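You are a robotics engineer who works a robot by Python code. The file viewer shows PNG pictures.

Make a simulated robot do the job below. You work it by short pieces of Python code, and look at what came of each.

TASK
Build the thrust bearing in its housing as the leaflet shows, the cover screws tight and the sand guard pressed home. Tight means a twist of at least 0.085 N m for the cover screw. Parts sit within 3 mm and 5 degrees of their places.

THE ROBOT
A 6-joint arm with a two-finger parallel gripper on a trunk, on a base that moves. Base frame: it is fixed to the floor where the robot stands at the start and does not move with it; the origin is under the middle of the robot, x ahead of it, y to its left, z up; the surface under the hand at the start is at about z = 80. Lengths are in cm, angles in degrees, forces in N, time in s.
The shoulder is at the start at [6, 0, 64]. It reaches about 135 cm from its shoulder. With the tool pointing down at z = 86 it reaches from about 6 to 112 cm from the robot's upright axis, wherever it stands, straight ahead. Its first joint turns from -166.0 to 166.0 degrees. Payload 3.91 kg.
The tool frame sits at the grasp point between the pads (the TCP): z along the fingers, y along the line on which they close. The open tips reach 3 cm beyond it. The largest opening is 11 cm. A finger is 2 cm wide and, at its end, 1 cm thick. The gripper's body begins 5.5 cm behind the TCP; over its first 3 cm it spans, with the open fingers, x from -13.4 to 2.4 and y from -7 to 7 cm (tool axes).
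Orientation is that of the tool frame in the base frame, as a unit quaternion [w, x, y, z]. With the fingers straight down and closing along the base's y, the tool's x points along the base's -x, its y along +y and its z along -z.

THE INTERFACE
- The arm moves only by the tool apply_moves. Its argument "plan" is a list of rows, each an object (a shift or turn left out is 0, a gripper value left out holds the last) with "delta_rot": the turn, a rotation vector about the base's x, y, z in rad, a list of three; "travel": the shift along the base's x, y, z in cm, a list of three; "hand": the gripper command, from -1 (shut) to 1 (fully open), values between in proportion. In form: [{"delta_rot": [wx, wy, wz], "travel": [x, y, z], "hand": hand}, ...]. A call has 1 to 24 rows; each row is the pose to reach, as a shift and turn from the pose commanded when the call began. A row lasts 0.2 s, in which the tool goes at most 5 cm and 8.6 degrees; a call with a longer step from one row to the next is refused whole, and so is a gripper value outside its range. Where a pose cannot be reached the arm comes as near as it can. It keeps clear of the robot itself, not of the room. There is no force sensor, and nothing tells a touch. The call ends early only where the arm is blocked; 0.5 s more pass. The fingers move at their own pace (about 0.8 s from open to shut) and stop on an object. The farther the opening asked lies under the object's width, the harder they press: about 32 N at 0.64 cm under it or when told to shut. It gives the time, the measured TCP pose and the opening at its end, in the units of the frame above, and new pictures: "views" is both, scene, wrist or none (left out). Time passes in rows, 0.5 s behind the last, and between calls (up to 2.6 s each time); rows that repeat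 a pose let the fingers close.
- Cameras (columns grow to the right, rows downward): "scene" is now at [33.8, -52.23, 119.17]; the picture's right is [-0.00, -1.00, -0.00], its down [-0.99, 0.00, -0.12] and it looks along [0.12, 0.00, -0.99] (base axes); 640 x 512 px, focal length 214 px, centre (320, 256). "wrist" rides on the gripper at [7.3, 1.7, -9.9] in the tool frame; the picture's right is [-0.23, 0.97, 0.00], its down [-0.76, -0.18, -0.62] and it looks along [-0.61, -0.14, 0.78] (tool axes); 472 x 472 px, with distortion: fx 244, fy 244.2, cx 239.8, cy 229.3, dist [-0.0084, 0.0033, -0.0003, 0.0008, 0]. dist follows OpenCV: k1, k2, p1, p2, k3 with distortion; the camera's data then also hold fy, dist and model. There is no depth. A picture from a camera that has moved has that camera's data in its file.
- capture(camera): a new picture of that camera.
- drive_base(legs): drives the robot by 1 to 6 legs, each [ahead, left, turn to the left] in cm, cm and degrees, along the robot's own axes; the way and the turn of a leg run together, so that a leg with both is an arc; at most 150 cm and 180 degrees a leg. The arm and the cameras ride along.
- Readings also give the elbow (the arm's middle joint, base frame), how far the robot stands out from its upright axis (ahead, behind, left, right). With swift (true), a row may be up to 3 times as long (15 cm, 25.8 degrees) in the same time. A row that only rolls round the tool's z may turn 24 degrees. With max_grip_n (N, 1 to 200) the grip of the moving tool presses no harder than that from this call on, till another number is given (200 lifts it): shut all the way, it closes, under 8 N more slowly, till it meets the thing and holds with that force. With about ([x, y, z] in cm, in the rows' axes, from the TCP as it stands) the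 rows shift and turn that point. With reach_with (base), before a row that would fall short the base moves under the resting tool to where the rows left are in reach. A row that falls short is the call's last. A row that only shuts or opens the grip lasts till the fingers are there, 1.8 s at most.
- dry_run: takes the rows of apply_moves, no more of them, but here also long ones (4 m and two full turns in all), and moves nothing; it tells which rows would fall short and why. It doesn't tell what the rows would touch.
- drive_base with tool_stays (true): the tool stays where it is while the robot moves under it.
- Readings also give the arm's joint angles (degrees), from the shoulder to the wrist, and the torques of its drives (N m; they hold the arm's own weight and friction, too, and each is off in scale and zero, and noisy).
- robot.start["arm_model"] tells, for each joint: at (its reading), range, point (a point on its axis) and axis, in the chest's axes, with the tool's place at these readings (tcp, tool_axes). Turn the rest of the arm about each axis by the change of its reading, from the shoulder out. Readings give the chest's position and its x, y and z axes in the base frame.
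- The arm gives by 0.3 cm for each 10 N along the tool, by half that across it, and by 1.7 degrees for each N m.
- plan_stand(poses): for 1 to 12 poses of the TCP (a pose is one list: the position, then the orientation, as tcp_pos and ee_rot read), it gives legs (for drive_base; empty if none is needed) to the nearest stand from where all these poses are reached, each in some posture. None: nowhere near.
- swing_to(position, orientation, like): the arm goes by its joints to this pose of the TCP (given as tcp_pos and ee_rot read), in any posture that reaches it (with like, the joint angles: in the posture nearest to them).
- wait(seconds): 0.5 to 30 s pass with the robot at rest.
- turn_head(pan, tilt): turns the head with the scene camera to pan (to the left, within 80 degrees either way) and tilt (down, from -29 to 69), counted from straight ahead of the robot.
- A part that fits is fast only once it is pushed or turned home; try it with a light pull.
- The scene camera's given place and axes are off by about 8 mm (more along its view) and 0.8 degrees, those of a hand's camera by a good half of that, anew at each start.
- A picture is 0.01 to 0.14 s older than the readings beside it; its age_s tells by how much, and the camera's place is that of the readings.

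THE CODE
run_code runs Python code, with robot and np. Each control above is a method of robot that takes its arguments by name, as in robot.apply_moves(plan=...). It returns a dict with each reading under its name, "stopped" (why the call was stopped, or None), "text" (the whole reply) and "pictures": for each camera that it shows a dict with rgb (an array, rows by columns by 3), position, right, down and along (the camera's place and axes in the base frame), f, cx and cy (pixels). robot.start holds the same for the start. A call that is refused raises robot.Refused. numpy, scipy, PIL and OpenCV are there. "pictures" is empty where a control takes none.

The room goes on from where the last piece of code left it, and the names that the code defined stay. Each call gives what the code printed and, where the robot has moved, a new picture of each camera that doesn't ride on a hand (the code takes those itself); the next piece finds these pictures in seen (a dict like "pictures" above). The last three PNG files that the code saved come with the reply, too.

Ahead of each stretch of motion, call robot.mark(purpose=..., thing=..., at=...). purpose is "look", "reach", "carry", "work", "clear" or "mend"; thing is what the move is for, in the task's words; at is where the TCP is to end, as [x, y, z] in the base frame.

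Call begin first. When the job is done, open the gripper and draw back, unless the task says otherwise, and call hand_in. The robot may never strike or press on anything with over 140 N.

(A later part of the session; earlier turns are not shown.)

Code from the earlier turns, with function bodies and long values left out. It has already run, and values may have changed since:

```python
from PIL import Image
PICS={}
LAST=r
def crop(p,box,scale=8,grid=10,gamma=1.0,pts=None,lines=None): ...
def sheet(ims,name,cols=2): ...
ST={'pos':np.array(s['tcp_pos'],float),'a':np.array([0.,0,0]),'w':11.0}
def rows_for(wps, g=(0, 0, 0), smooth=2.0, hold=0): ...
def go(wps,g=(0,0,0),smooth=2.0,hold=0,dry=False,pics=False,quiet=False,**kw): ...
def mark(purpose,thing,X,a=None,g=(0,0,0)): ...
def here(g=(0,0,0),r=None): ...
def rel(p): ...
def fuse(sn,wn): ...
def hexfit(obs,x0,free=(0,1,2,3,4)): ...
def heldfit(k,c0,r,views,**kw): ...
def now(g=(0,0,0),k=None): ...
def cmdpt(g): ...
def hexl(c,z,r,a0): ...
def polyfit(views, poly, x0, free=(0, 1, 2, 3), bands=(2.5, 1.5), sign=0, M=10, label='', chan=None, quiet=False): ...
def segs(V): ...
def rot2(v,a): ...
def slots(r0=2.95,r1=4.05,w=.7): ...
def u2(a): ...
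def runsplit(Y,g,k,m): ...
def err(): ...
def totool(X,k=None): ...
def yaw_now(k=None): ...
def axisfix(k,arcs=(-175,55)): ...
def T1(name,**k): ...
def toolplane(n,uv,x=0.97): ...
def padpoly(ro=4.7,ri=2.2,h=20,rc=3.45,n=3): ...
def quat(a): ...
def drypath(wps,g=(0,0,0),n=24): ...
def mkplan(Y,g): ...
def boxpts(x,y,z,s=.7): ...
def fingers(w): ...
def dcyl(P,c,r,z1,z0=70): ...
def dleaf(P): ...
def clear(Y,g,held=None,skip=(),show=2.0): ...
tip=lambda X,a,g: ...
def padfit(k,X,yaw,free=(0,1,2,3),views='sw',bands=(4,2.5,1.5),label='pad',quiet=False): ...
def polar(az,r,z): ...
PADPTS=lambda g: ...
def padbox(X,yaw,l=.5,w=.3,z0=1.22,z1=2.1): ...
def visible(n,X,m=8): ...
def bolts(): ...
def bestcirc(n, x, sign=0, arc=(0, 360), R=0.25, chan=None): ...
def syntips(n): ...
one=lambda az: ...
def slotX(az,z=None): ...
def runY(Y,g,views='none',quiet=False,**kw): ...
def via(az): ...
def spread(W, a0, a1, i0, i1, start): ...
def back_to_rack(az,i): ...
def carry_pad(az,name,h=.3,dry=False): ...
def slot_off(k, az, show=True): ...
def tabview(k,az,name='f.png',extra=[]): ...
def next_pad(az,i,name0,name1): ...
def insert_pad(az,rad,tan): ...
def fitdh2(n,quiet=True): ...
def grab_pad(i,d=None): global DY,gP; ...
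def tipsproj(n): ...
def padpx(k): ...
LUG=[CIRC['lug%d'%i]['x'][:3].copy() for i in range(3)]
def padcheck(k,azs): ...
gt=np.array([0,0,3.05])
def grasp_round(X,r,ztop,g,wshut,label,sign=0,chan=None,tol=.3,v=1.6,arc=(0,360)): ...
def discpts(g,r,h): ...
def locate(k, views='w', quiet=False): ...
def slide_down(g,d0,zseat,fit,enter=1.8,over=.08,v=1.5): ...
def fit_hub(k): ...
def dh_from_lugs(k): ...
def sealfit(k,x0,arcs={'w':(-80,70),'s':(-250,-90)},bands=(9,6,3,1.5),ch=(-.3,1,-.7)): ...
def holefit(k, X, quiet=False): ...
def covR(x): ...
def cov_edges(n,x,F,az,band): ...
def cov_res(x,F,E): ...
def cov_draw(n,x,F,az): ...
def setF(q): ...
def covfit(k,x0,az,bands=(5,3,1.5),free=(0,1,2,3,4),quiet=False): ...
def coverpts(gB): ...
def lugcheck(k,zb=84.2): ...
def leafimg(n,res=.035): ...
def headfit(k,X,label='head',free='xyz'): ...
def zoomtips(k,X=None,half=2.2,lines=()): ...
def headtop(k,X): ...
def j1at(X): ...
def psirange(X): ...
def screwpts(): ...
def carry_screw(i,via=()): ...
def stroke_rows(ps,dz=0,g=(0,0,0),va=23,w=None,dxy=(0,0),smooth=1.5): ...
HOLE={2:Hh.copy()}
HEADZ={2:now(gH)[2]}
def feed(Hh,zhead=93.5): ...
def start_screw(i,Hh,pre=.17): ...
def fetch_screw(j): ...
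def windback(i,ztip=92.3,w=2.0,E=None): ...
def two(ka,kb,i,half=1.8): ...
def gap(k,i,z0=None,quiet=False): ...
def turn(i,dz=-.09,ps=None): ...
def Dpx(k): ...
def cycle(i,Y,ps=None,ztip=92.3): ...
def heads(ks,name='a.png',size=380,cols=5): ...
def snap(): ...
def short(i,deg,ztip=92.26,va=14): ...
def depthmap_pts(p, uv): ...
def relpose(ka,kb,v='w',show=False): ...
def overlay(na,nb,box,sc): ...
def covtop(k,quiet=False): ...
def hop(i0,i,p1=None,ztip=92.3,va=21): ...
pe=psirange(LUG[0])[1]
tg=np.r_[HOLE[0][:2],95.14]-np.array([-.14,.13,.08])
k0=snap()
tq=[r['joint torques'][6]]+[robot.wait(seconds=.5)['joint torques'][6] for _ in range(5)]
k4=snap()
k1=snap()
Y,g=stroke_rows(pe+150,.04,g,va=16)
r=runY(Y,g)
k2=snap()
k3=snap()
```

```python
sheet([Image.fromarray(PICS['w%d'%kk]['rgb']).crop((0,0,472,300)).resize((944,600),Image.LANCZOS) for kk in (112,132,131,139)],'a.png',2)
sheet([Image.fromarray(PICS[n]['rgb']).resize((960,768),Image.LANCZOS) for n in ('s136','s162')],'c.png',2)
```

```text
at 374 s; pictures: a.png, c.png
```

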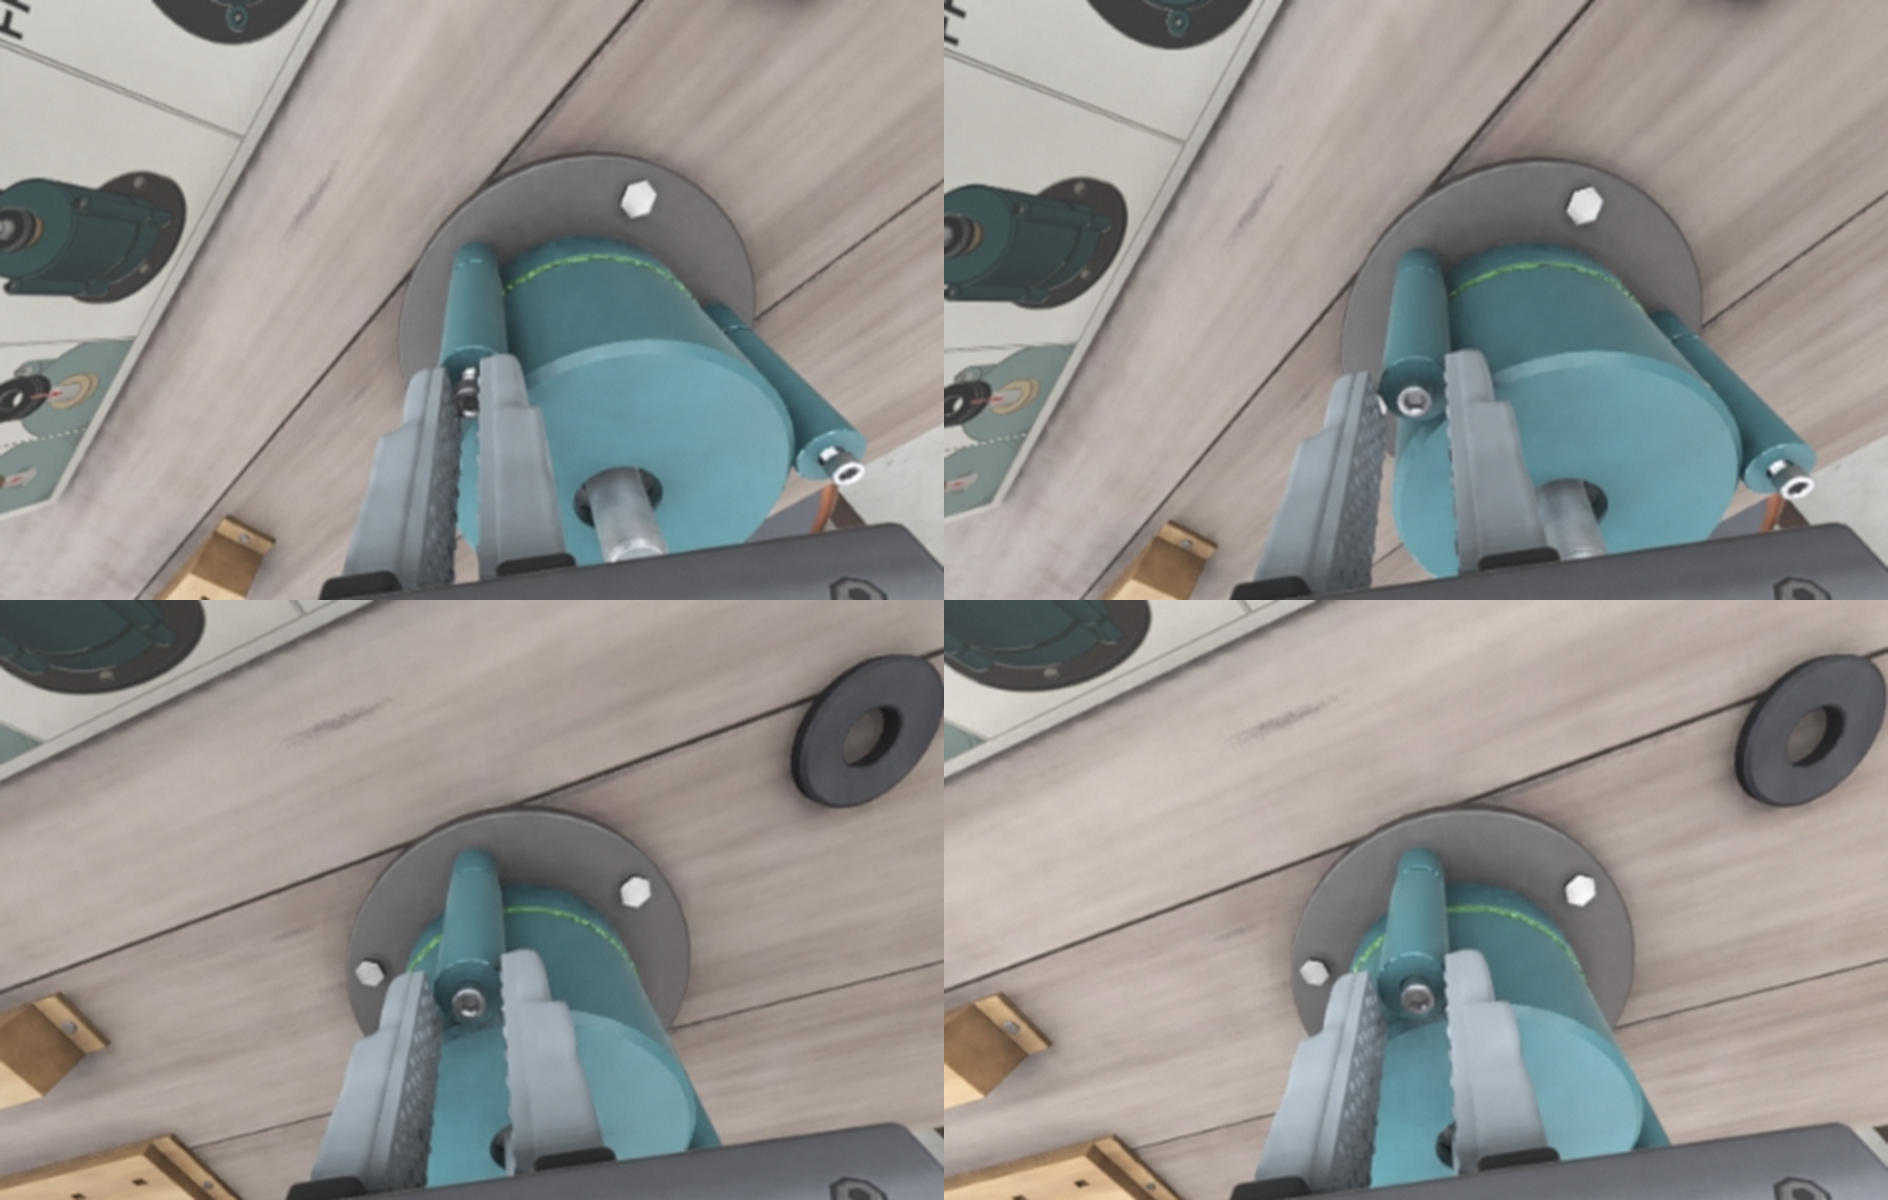

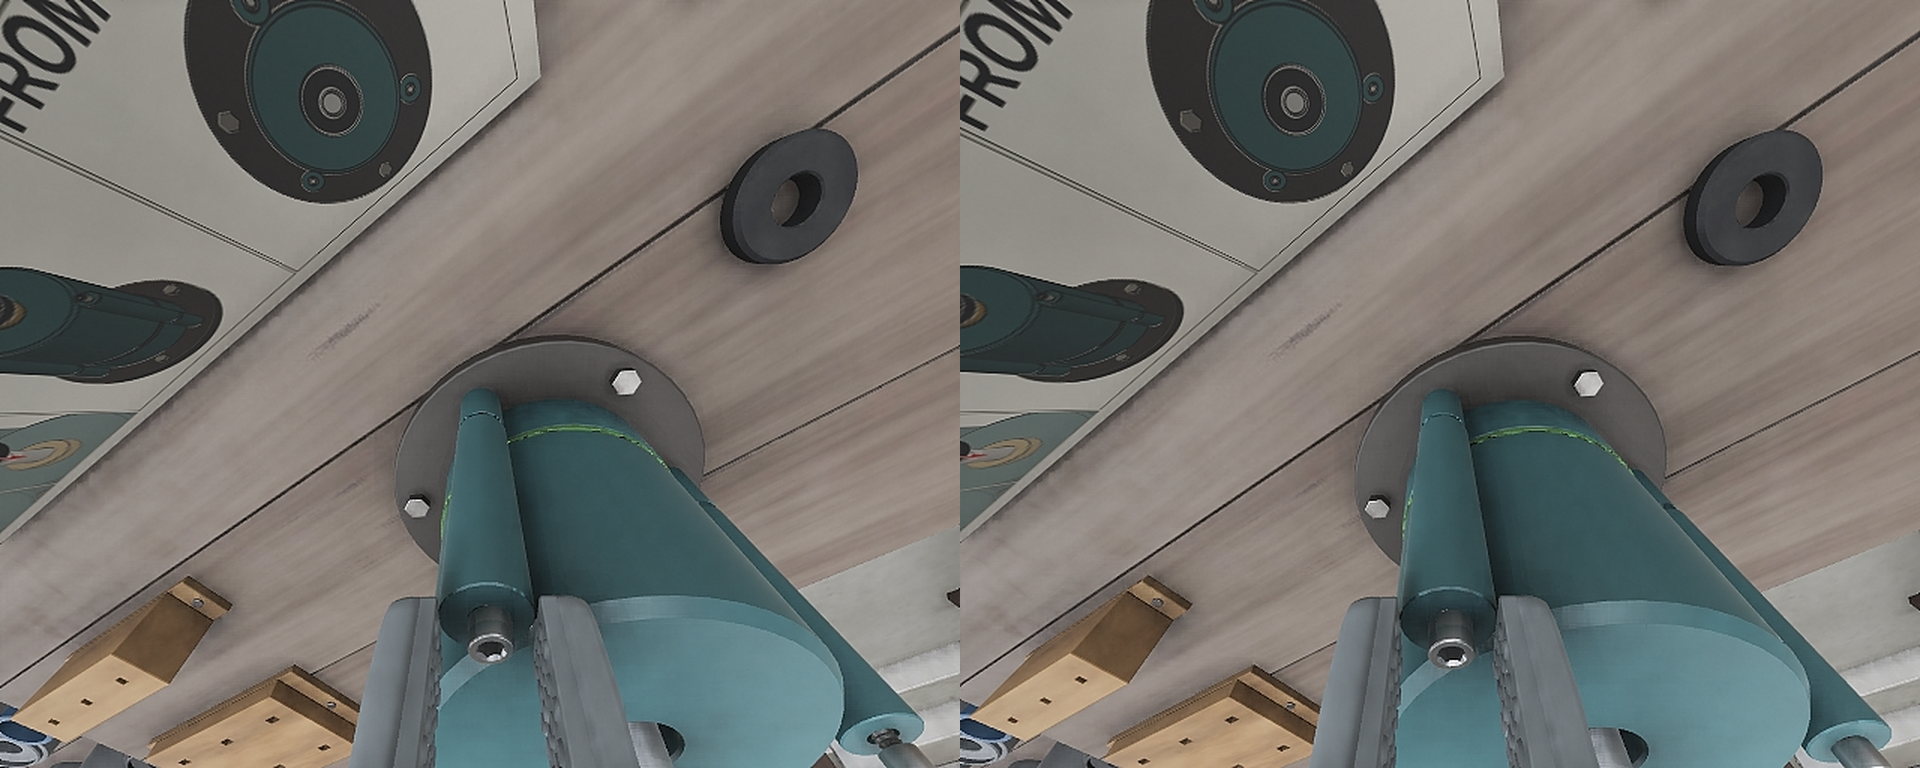

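```python
Y,g,tg=hop(0,2,ztip=92.38,va=16);print(np.abs(np.diff(Y[:,3])).max())
mark('reach','cover screw',tg,[psirange(LUG[2])[0],0]);runY(Y,g,swift=True);k=snap();print(now(gt)-HOLE[2],'D',np.diff(Dpx(k)));a,b=gap(k,2);zoomtips(k,HOLE[2]+[0,0,.3],2.2)
```

```text
15 rows; near: {('fing', 'cover'): (0.33, 14), ('fing', 'set screws'): (0.44, 13)}
15.03547493882921
t 377.7 tcp [45.67, -33.54, 95.49] ang [125.74  -0.21  -0.15] w 1.96 | err [0.04 0.22 0.11] [ 0.26 -0.    0.11] stop None
   j [40.5, -7.1, 0.0, 109.8, 0.2, 77.3, -166.3] tq [2.64, -20.8, 0.1, -16.64, 0.08, 0.22, -0.44]
[0.084 0.078 0.427] D [41.76]
163 head top 93.067 lug top 91.838  diff 1.229 head in tool [0.06 0.02 2.42] tips over lug 0.59
at 378 s; pictures: scene, a.png
```

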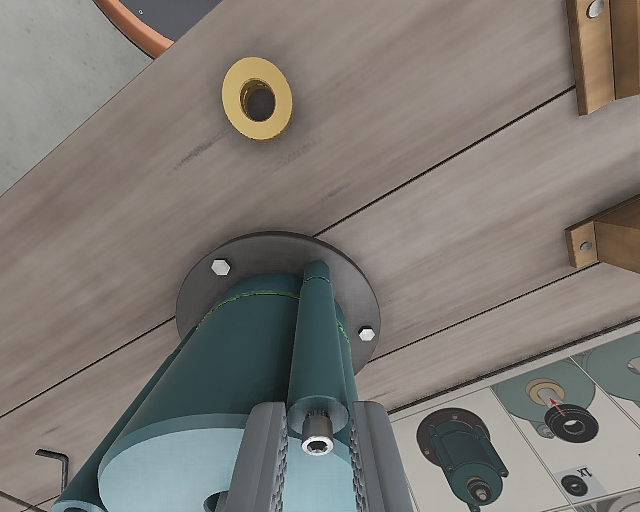

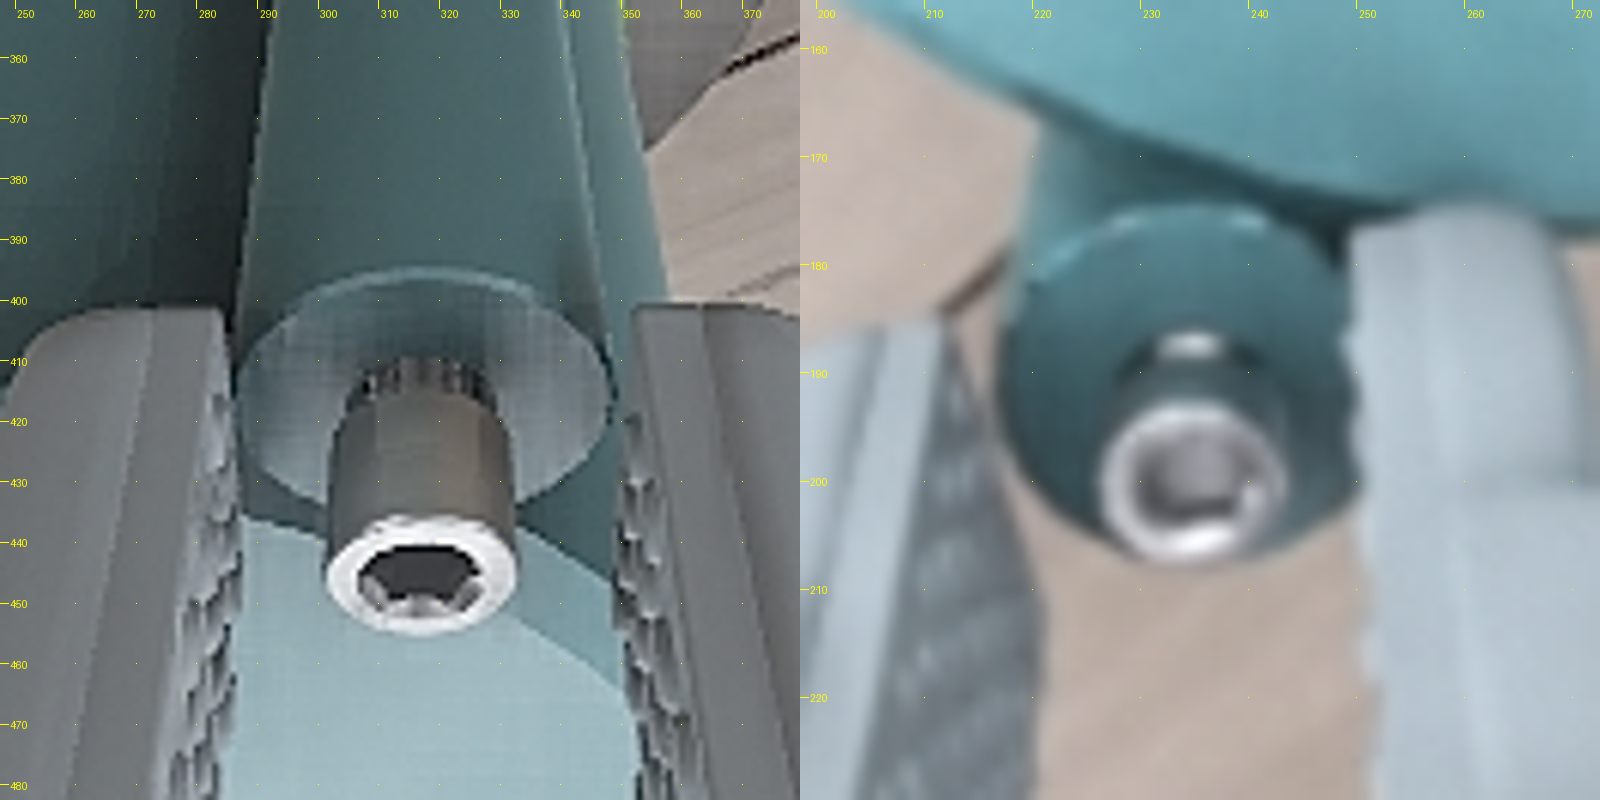

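```python
a=T1('head',s163=(317,445.6),w163=(234.9,200));b=T1('lug',s163=(317.5,414.8),w163=(233.3,191.2));print(a-b,HOLE[2])
sheet([crop(PICS['s96'],(190,250,390,360),4.7,10,gamma=.55),crop(PICS['s163'],(190,250,390,360),4.7,10,gamma=.55),crop(PICS['s96'],(295,252,345,290),18,10,gamma=.55),crop(PICS['s163'],(295,252,345,290),18,10,gamma=.55)],'a.png')
sheet([crop(PICS['w96'],(130,0,400,200),3.5,20),crop(PICS['w163'],(130,0,400,200),3.5,20)],'c.png');print(now(k=96),now())
```

```text
head [ 45.57 -33.62  93.06] [[0.1, 0.0], [0.1, -0.0]]
lug [ 45.66 -33.64  92.16] [[1.0, 0.2], [0.6, -0.1]]
[-0.09   0.015  0.907] [ 45.466 -33.623  92.006]
[ 45.412 -33.632  95.637] [ 45.551 -33.554  95.483]
at 378 s; pictures: a.png, c.png
```

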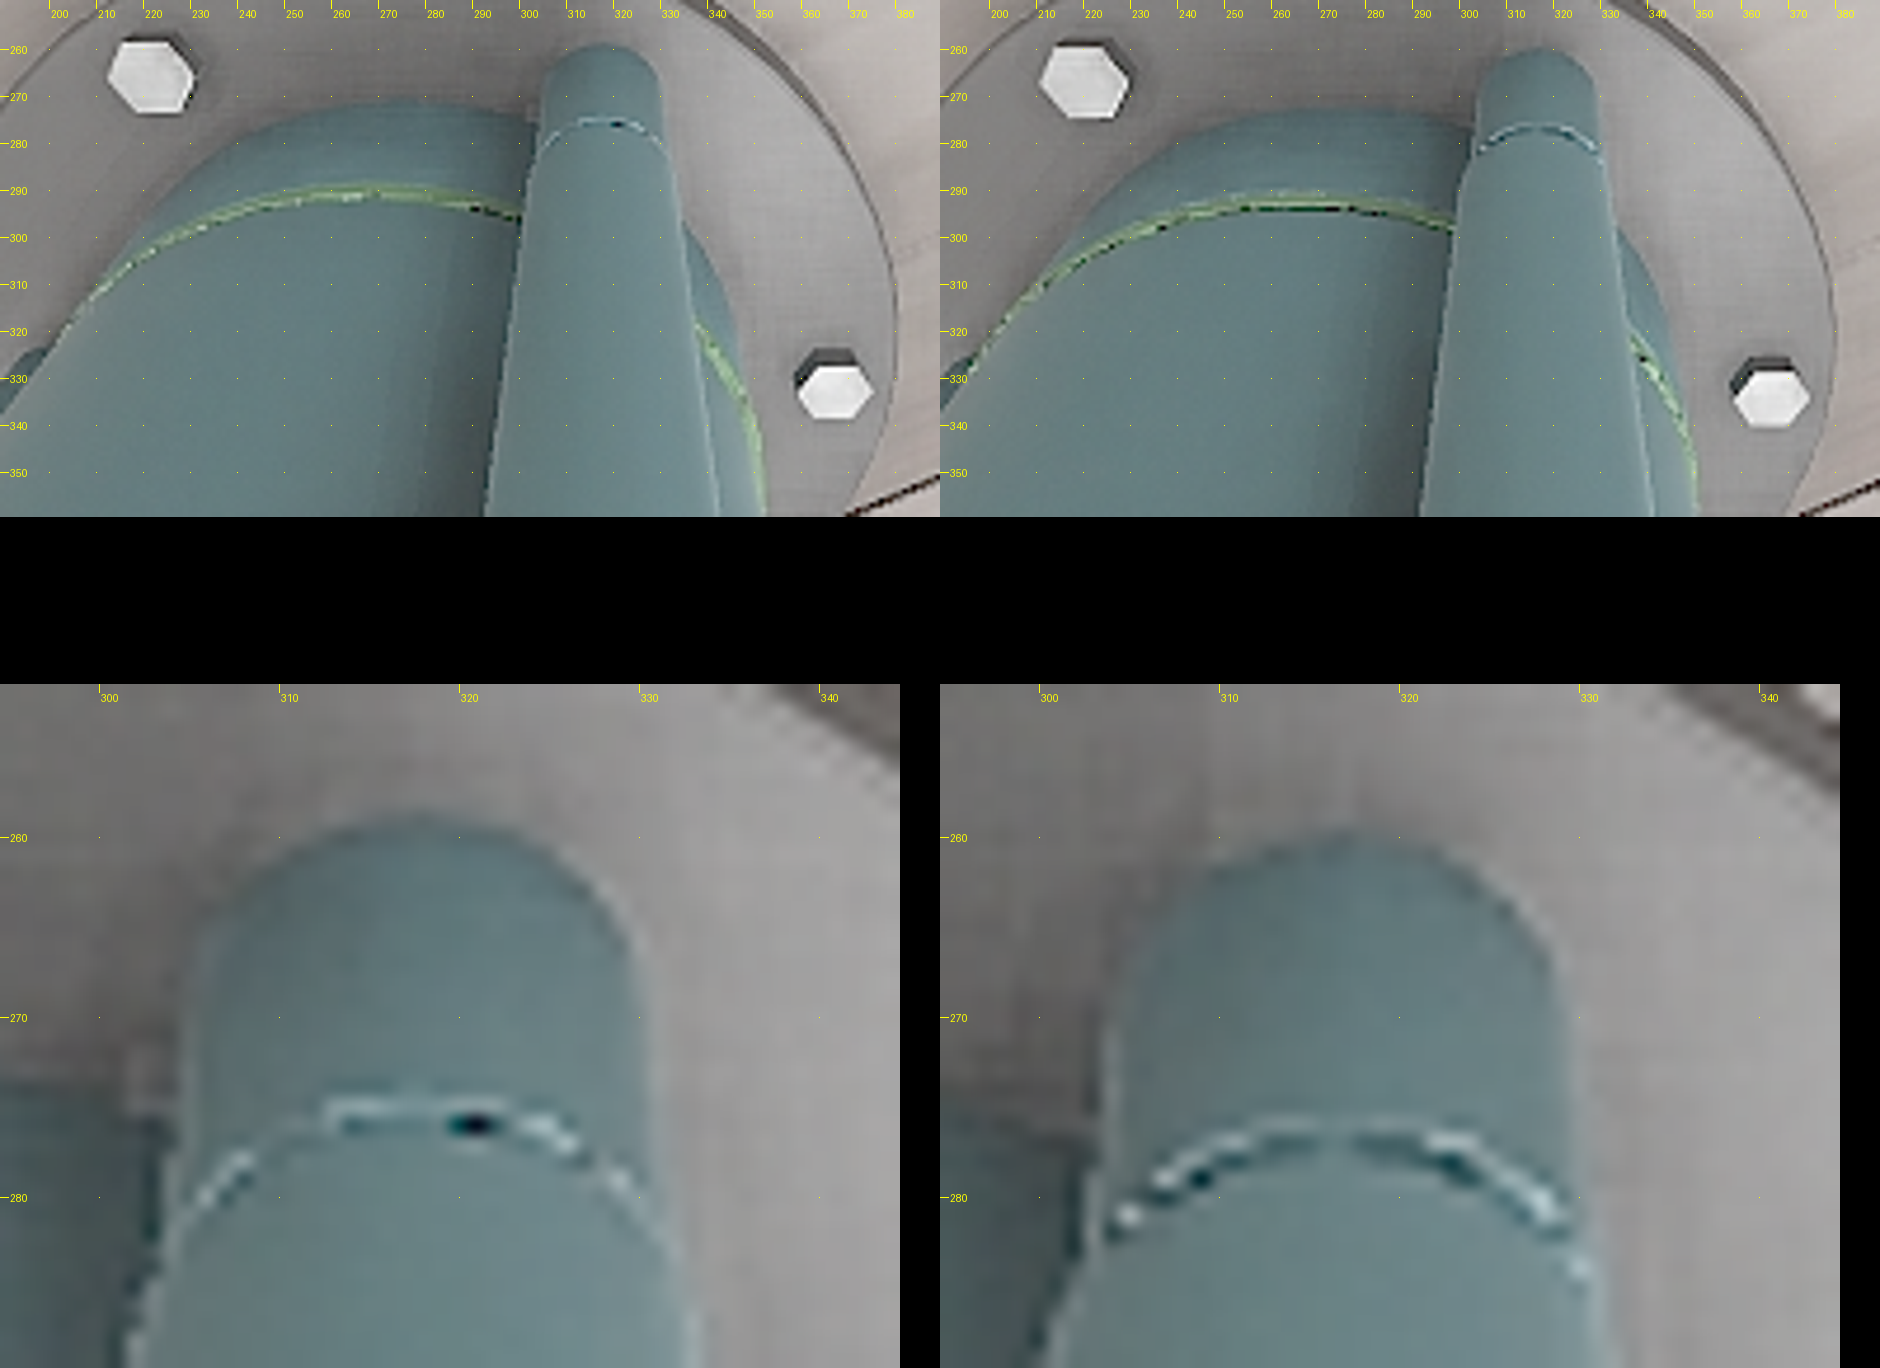

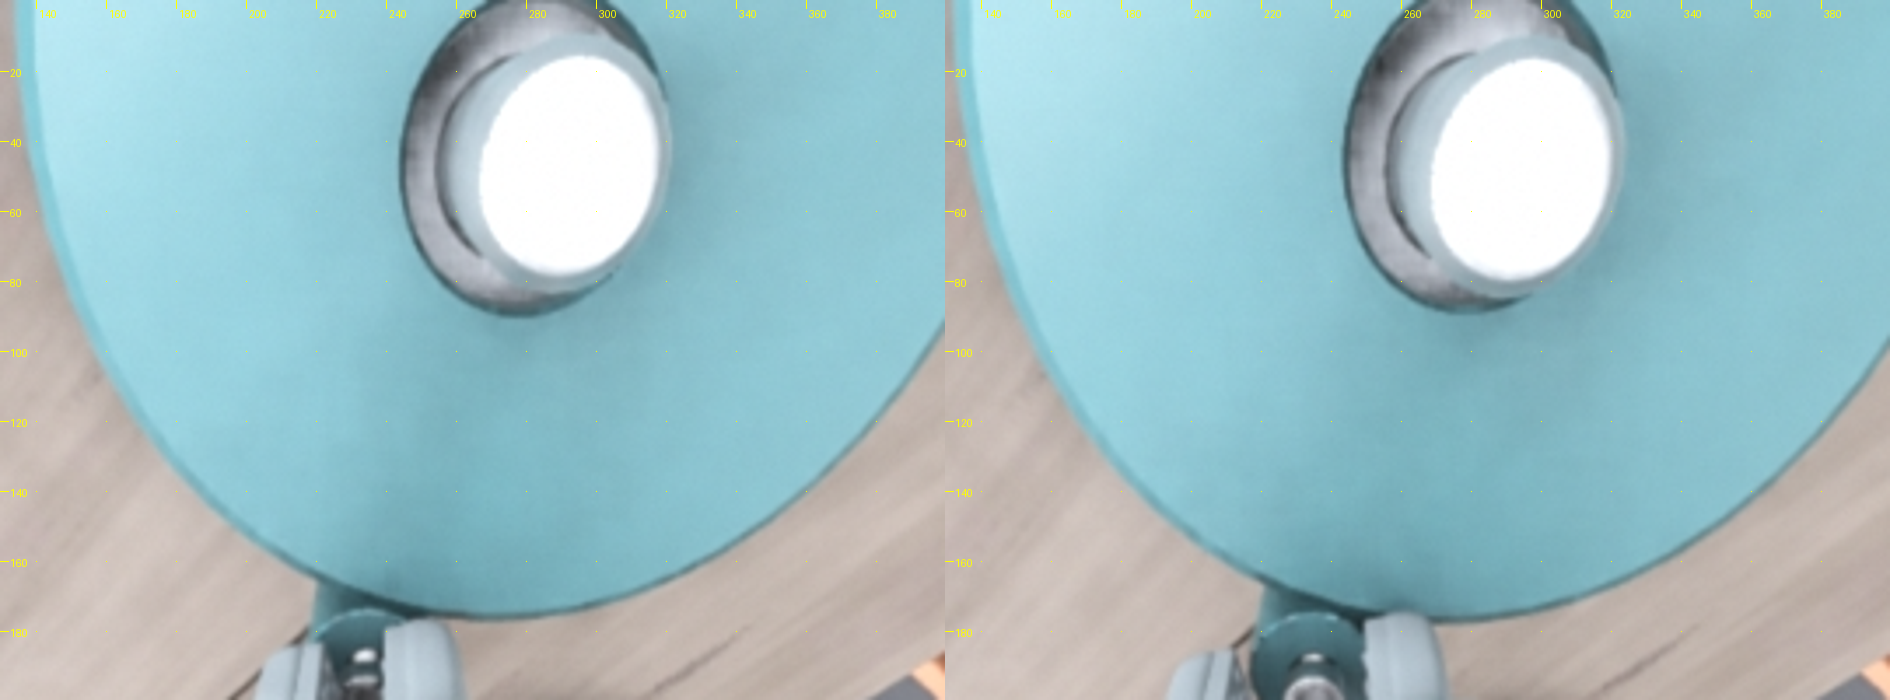

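```python
g=np.zeros(3);HOLE[2]=np.array([45.54,-33.62,92.16])
mark('work','cover screw',ST['pos']-[0,0,.18])
go([dict(d=[0,0,-.18],n=2)],smooth=.01,quiet=True)
runY(np.r_[ST['pos'],ST['a'],0.][None],g,quiet=True);k1=snap();t1=np.array(LAST['joint torques']);print('width',LAST['width'],now(gt),t1)
def pullstep(dz):
    go([dict(d=[0,0,dz],v=.3)],smooth=.6,quiet=True);k2=snap();t2=np.array(LAST['joint torques']);el=np.array(LAST['elbow']);T=np.array(LAST['tcp_pos'])
    print('rise',(now(k=k2)-now(k=k1)).round(2),'torques',t2-t1,'force by shoulder %.1f, by elbow %.1f'%(-(t2-t1)[1]/np.hypot(T[0]-6.24,T[1]+.25)*100,-(t2-t1)[3]/np.hypot(*(T-el)[:2])*100),'width',LAST['width'],'head px',np.round(Dpx(k2),1));return k2
print(np.round(Dpx(k1),1));k2=pullstep(.55)
sheet([crop(PICS['s%d'%kk],(284,385,354,465),8,10,gamma=.7) for kk in (k1,k2)],'a.png',2)
```

```text
width 0.92 [ 45.413 -33.644  92.375] [  1.6  -17.91  -0.03 -15.35   0.21  -0.06  -0.15]
[397.1 441.2]
rise [ 0.01 -0.    0.01] torques [-0.28 -8.95  0.04 -6.61  0.11 -0.33 -0.14] force by shoulder 17.4, by elbow 12.1 width 0.92 head px [396.9 441.2]
at 380 s; pictures: scene, a.png
```

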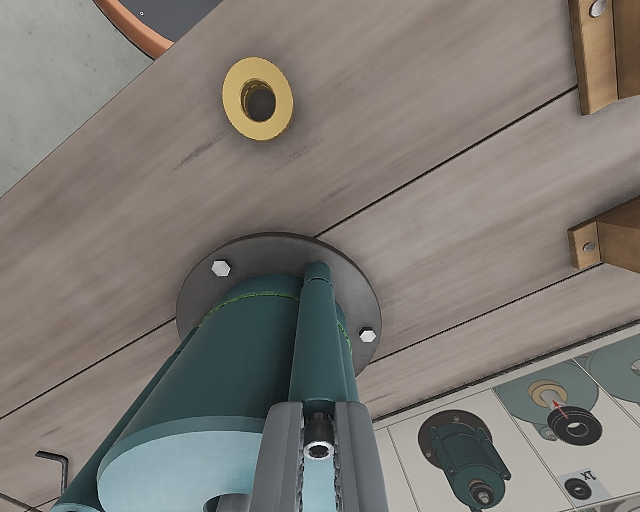

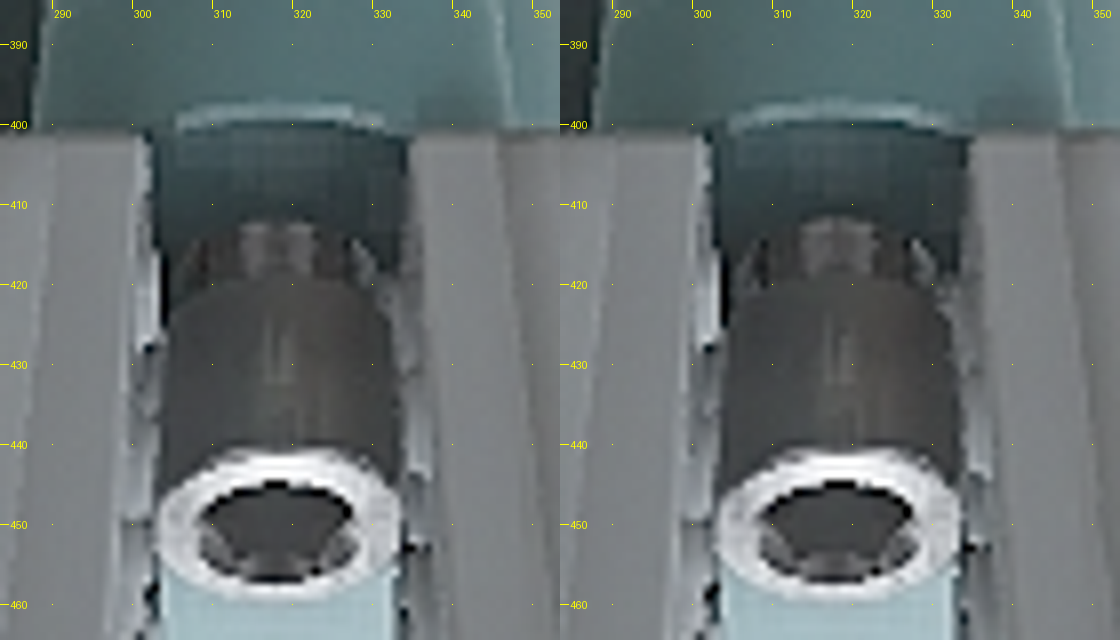

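```python
k3=pullstep(.3)
ks=[k1,k3]
if abs(Dpx(k3)[1]-Dpx(k1)[1])<2:
    k4=pullstep(.3);ks.append(k4)
sheet([crop(PICS['s%d'%kk],(284,385,354,465),8,10,gamma=.7) for kk in ks],'a.png',3)
```

```text
rise [ 0.08 -0.01  0.11] torques [ -0.01 -13.37   0.87  -8.5    0.11  -0.08  -0.18] force by shoulder 25.9, by elbow 15.6 width 0.93 head px [391.7 434.6]
at 381 s; pictures: scene, a.png
```

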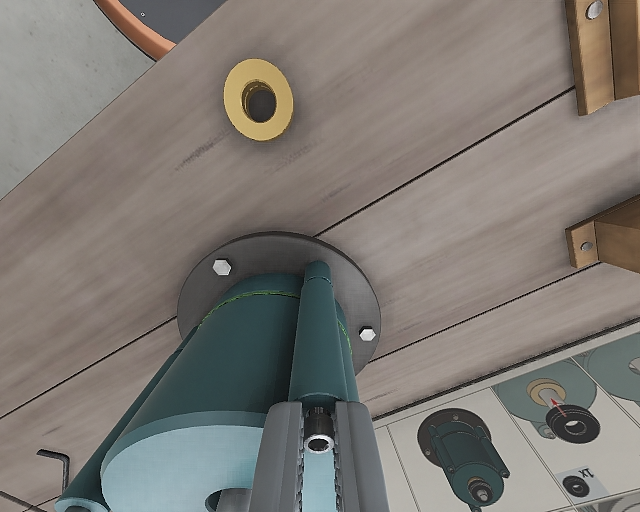

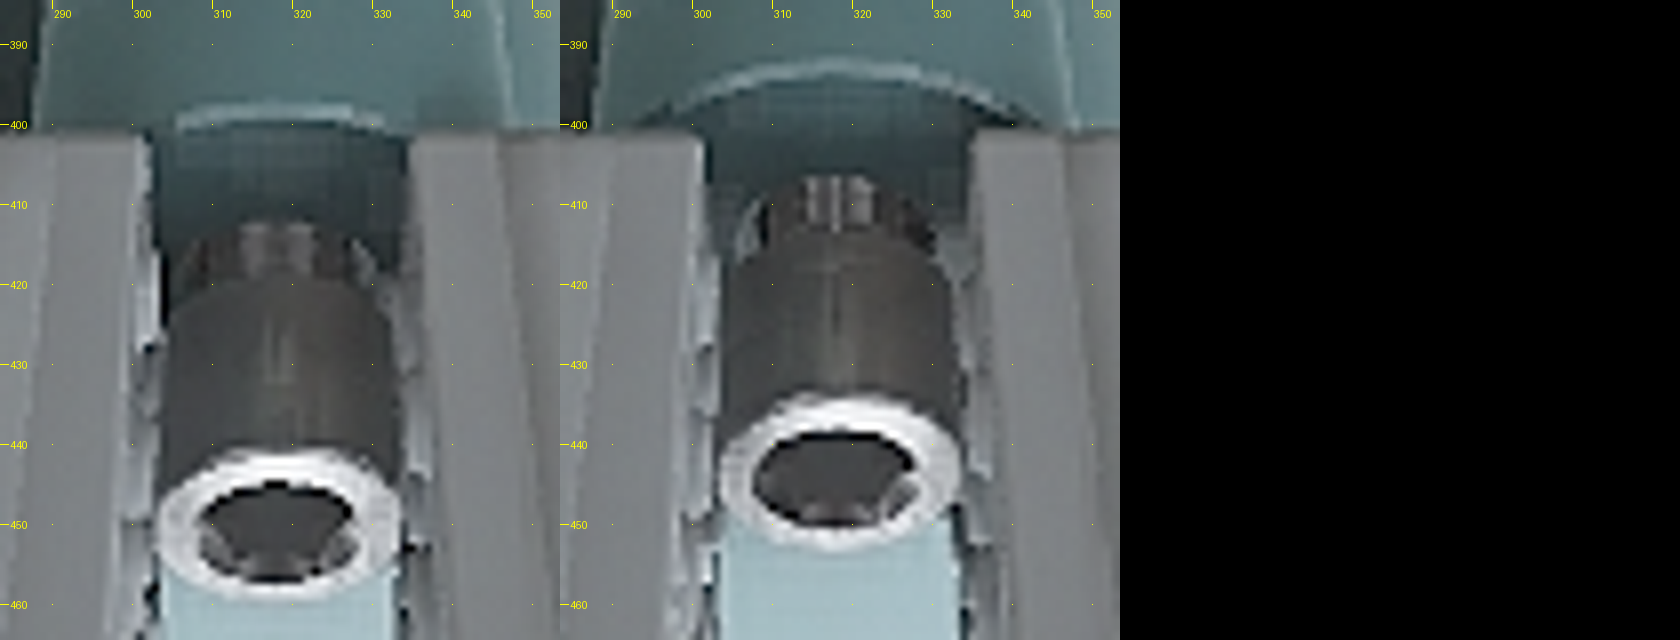

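```python
g=np.zeros(3)
Y,g=rows_for([dict(d=[0,0,-.6],v=.5),dict(a=[psirange(LUG[2])[1],0],d=[0,0,-.09],va=23)],g,1.2);r=runY(Y,g);kd=snap()
runY(np.r_[ST['pos']+[0,0,.05],ST['a'],2.0][None],g,quiet=True);ka=snap();print('D',np.round(Dpx(ka),1),np.diff(Dpx(ka)),now(gt))
HEADZ[2]=92.97;HOLE[1][2]=92.2
Y,g,tg=hop(2,1,psirange(LUG[1])[1],ztip=92.42)
mark('mend','cover screw',tg,[psirange(LUG[1])[1],0]);runY(Y,g);k=snap();print(now(gt)-HOLE[1],'D',np.round(Dpx(k),1),np.diff(Dpx(k)),LAST['joint torques'])
sheet([crop(PICS['s%d'%kk],(284,385,354,465),6.5,10,gamma=.7) for kk in (98,ka,151,k)],'a.png',4)
```

```text
t 384.8 tcp [45.44, -33.7, 95.45] ang [153.4   -0.2    0.16] w 0.92 | err [-0.19  0.06  0.09] [-0.06  0.25 -0.23] stop None
   j [40.4, -7.1, 0.0, 109.9, -0.2, 77.3, 166.1] tq [0.6, -20.36, -0.19, -15.11, 0.45, -0.08, -0.32]
D [391.7 431.6] [39.892] [ 45.475 -33.538  92.447]
10 rows; near: {('fing', 'cover'): (0.37, 9), ('fing', 'set screws'): (0.27, 1)}
t 387.9 tcp [40.36, -45.02, 95.38] ang [141.21   0.03  -0.25] w 2.0 | err [-0.3   0.11 -0.04] [ 0.18 -0.18 -0.24] stop None
   j [52.7, -2.4, 0.0, 105.2, 0.3, 77.1, 165.9] tq [2.13, -27.64, -0.18, -16.25, 0.16, 0.07, -0.33]
[ 0.002 -0.038  0.17 ] D [392.5 425.1] [32.561] [2.13, -27.64, -0.18, -16.25, 0.16, 0.07, -0.33]
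at 388 s; pictures: scene, a.png
```

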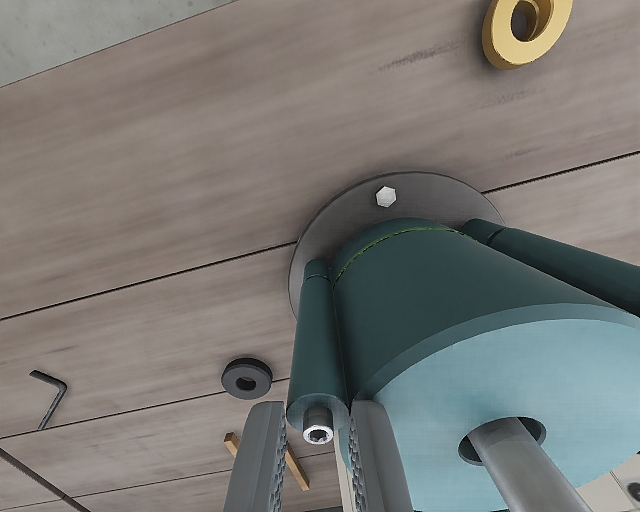

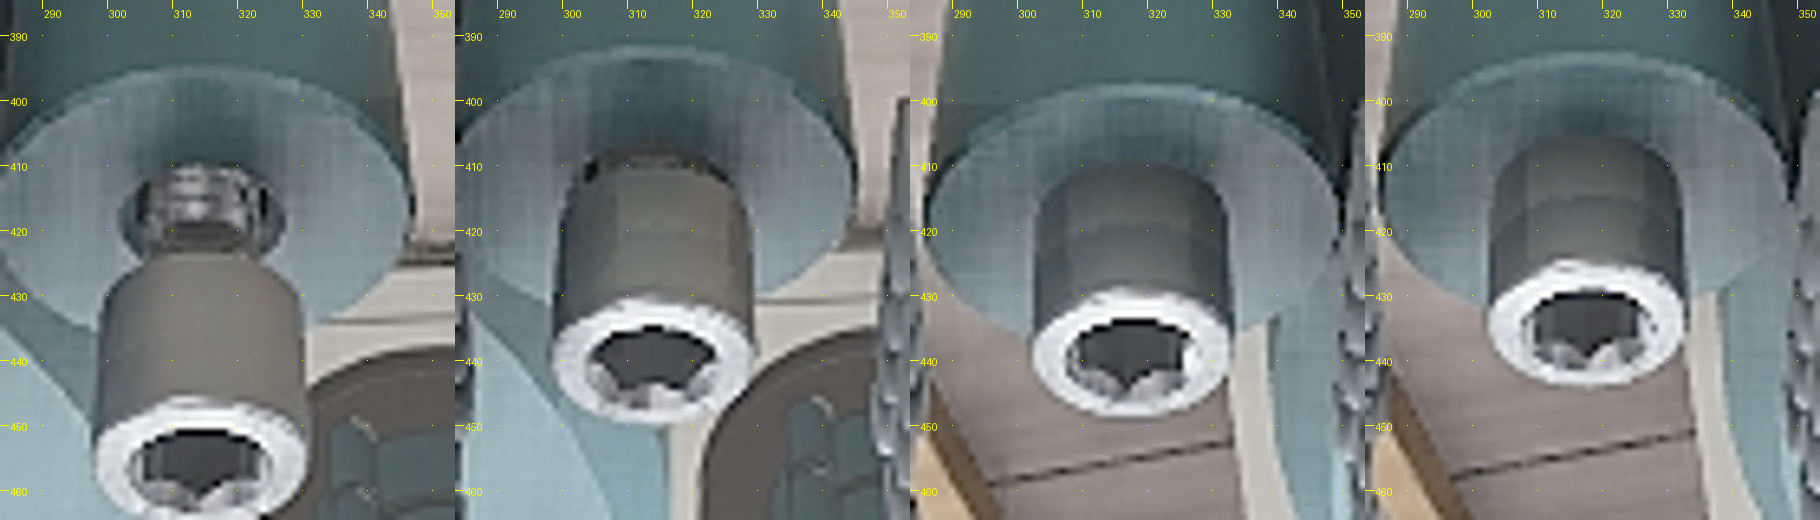

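```python
g=np.zeros(3);kb=k;pe=psirange(LUG[1])[1]
runY(np.r_[ST['pos']-[0,0,.05],ST['a'],0.][None],g,quiet=True);kc=snap();print('width',LAST['width'],LAST['joint torques'])
Y,g=stroke_rows(pe+180,.04,g,va=16);r=runY(Y,g);kd=snap()
runY(np.r_[ST['pos']+[0,0,.05],ST['a'],2.0][None],g,quiet=True);ka=snap();print('D',np.round(Dpx(ka),1),np.diff(Dpx(ka)))
sheet([crop(PICS['s%d'%kk],(288,380,362,465),6.2,10,gamma=.7) for kk in (kb,kc,kd,ka)],'a.png',4)
```

```text
width 0.83 [1.68, -26.36, 0.3, -17.1, -0.18, 0.28, -0.22]
t 391.6 tcp [40.37, -45.0, 95.42] ang [-38.54   0.18  -0.18] w 0.83 | err [-0.29  0.13  0.01] [-0.03  0.25  0.02] stop None
   j [52.5, -2.4, 0.0, 105.2, -0.1, 77.2, -14.1] tq [2.81, -24.56, -0.07, -15.21, -0.02, -0.72, -0.29]
D [385.7 423.5] [37.831]
at 392 s; pictures: scene, a.png
```

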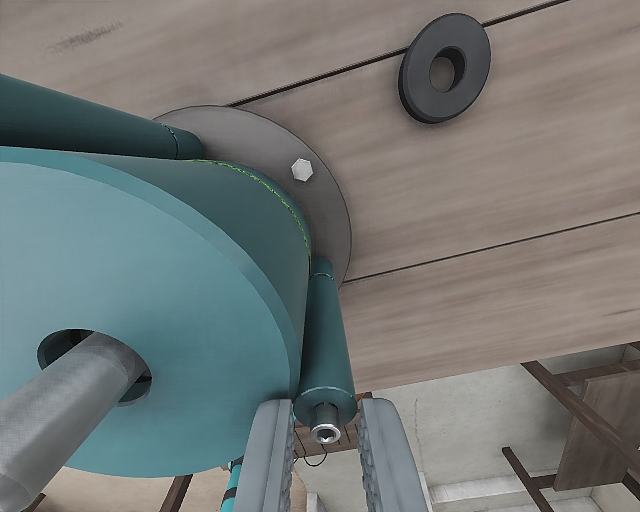

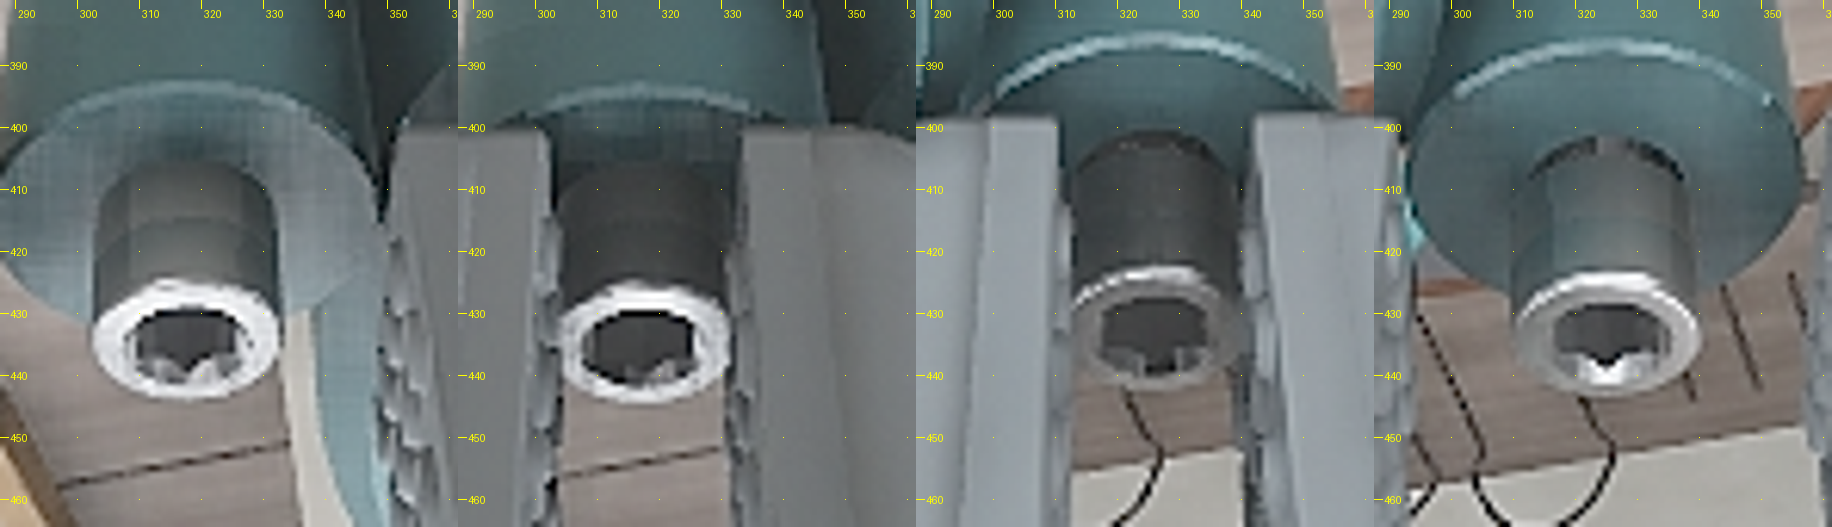

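```python
HEADZ[1]=92.85
Y,g,tg=hop(1,0,-59,ztip=92.27)
mark('mend','cover screw',tg,[-59,0]);runY(Y,g);kb=snap();print(now(gt)-HOLE[0],'D',np.round(Dpx(kb),1),LAST['joint torques'])
a,b=gap(kb,0,92.65)
if abs(totool(a[:3])[0])<.3 and abs(totool(a[:3])[1])<.3:
    runY(np.r_[ST['pos']-[0,0,.03],ST['a'],0.][None],g,quiet=True);kc=snap();print('width',LAST['width'],LAST['joint torques'])
    Y,g=stroke_rows(psirange(LUG[0])[0],.04,g,va=16);r=runY(Y,g);kd=snap()
    runY(np.r_[ST['pos']+[0,0,.05],ST['a'],2.0][None],g,quiet=True);ka=snap();print('D',np.round(Dpx(ka),1),np.diff(Dpx(ka)))
    sheet([crop(PICS['s%d'%kk],(284,380,362,465),4.9,10,gamma=.7) for kk in (kb,kc,kd,ka,132)],'a.png',5)
    sheet([crop(PICS['w%d'%kk],(330,140,450,260),5.2,10) for kk in (116,132,ka)],'c.png',3)
```

```text
11 rows; near: {('fing', 'shaft'): (2.91, 3), ('fing', 'cover'): (0.22, 10), ('fing', 'set screws'): (0.43, 9)}
t 394.7 tcp [52.79, -43.53, 95.3] ang [-58.98   0.14  -0.21] w 2.05 | err [-0.26  0.26  0.03] [0.01 0.26 0.02] stop None
   j [42.9, 4.5, 0.0, 97.7, -0.2, 77.8, 16.0] tq [2.07, -35.01, 0.33, -16.58, 0.03, -0.42, -0.27]
[-0.063  0.099  0.197] D [386.2 434.8] [2.07, -35.01, 0.33, -16.58, 0.03, -0.42, -0.27]
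173 head top 92.650 lug top 92.080  diff 0.570 head in tool [-0.06 -0.01  2.63] tips over lug 0.15
width 0.9 [0.96, -32.62, 0.35, -15.8, 0.1, -0.64, -0.22]
t 398.5 tcp [52.92, -43.61, 95.29] ang [122.87  -0.41  -0.04] w 0.87 | err [-0.13  0.18  0.01] [ 0.37  0.19 -0.21] stop None
   j [43.1, 4.6, 0.0, 97.5, 0.3, 78.0, -166.0] tq [1.22, -35.21, 0.02, -17.19, 0.44, -0.48, -0.31]
D [392.3 424.4] [32.114]
at 400 s; pictures: scene, a.png, c.png
```

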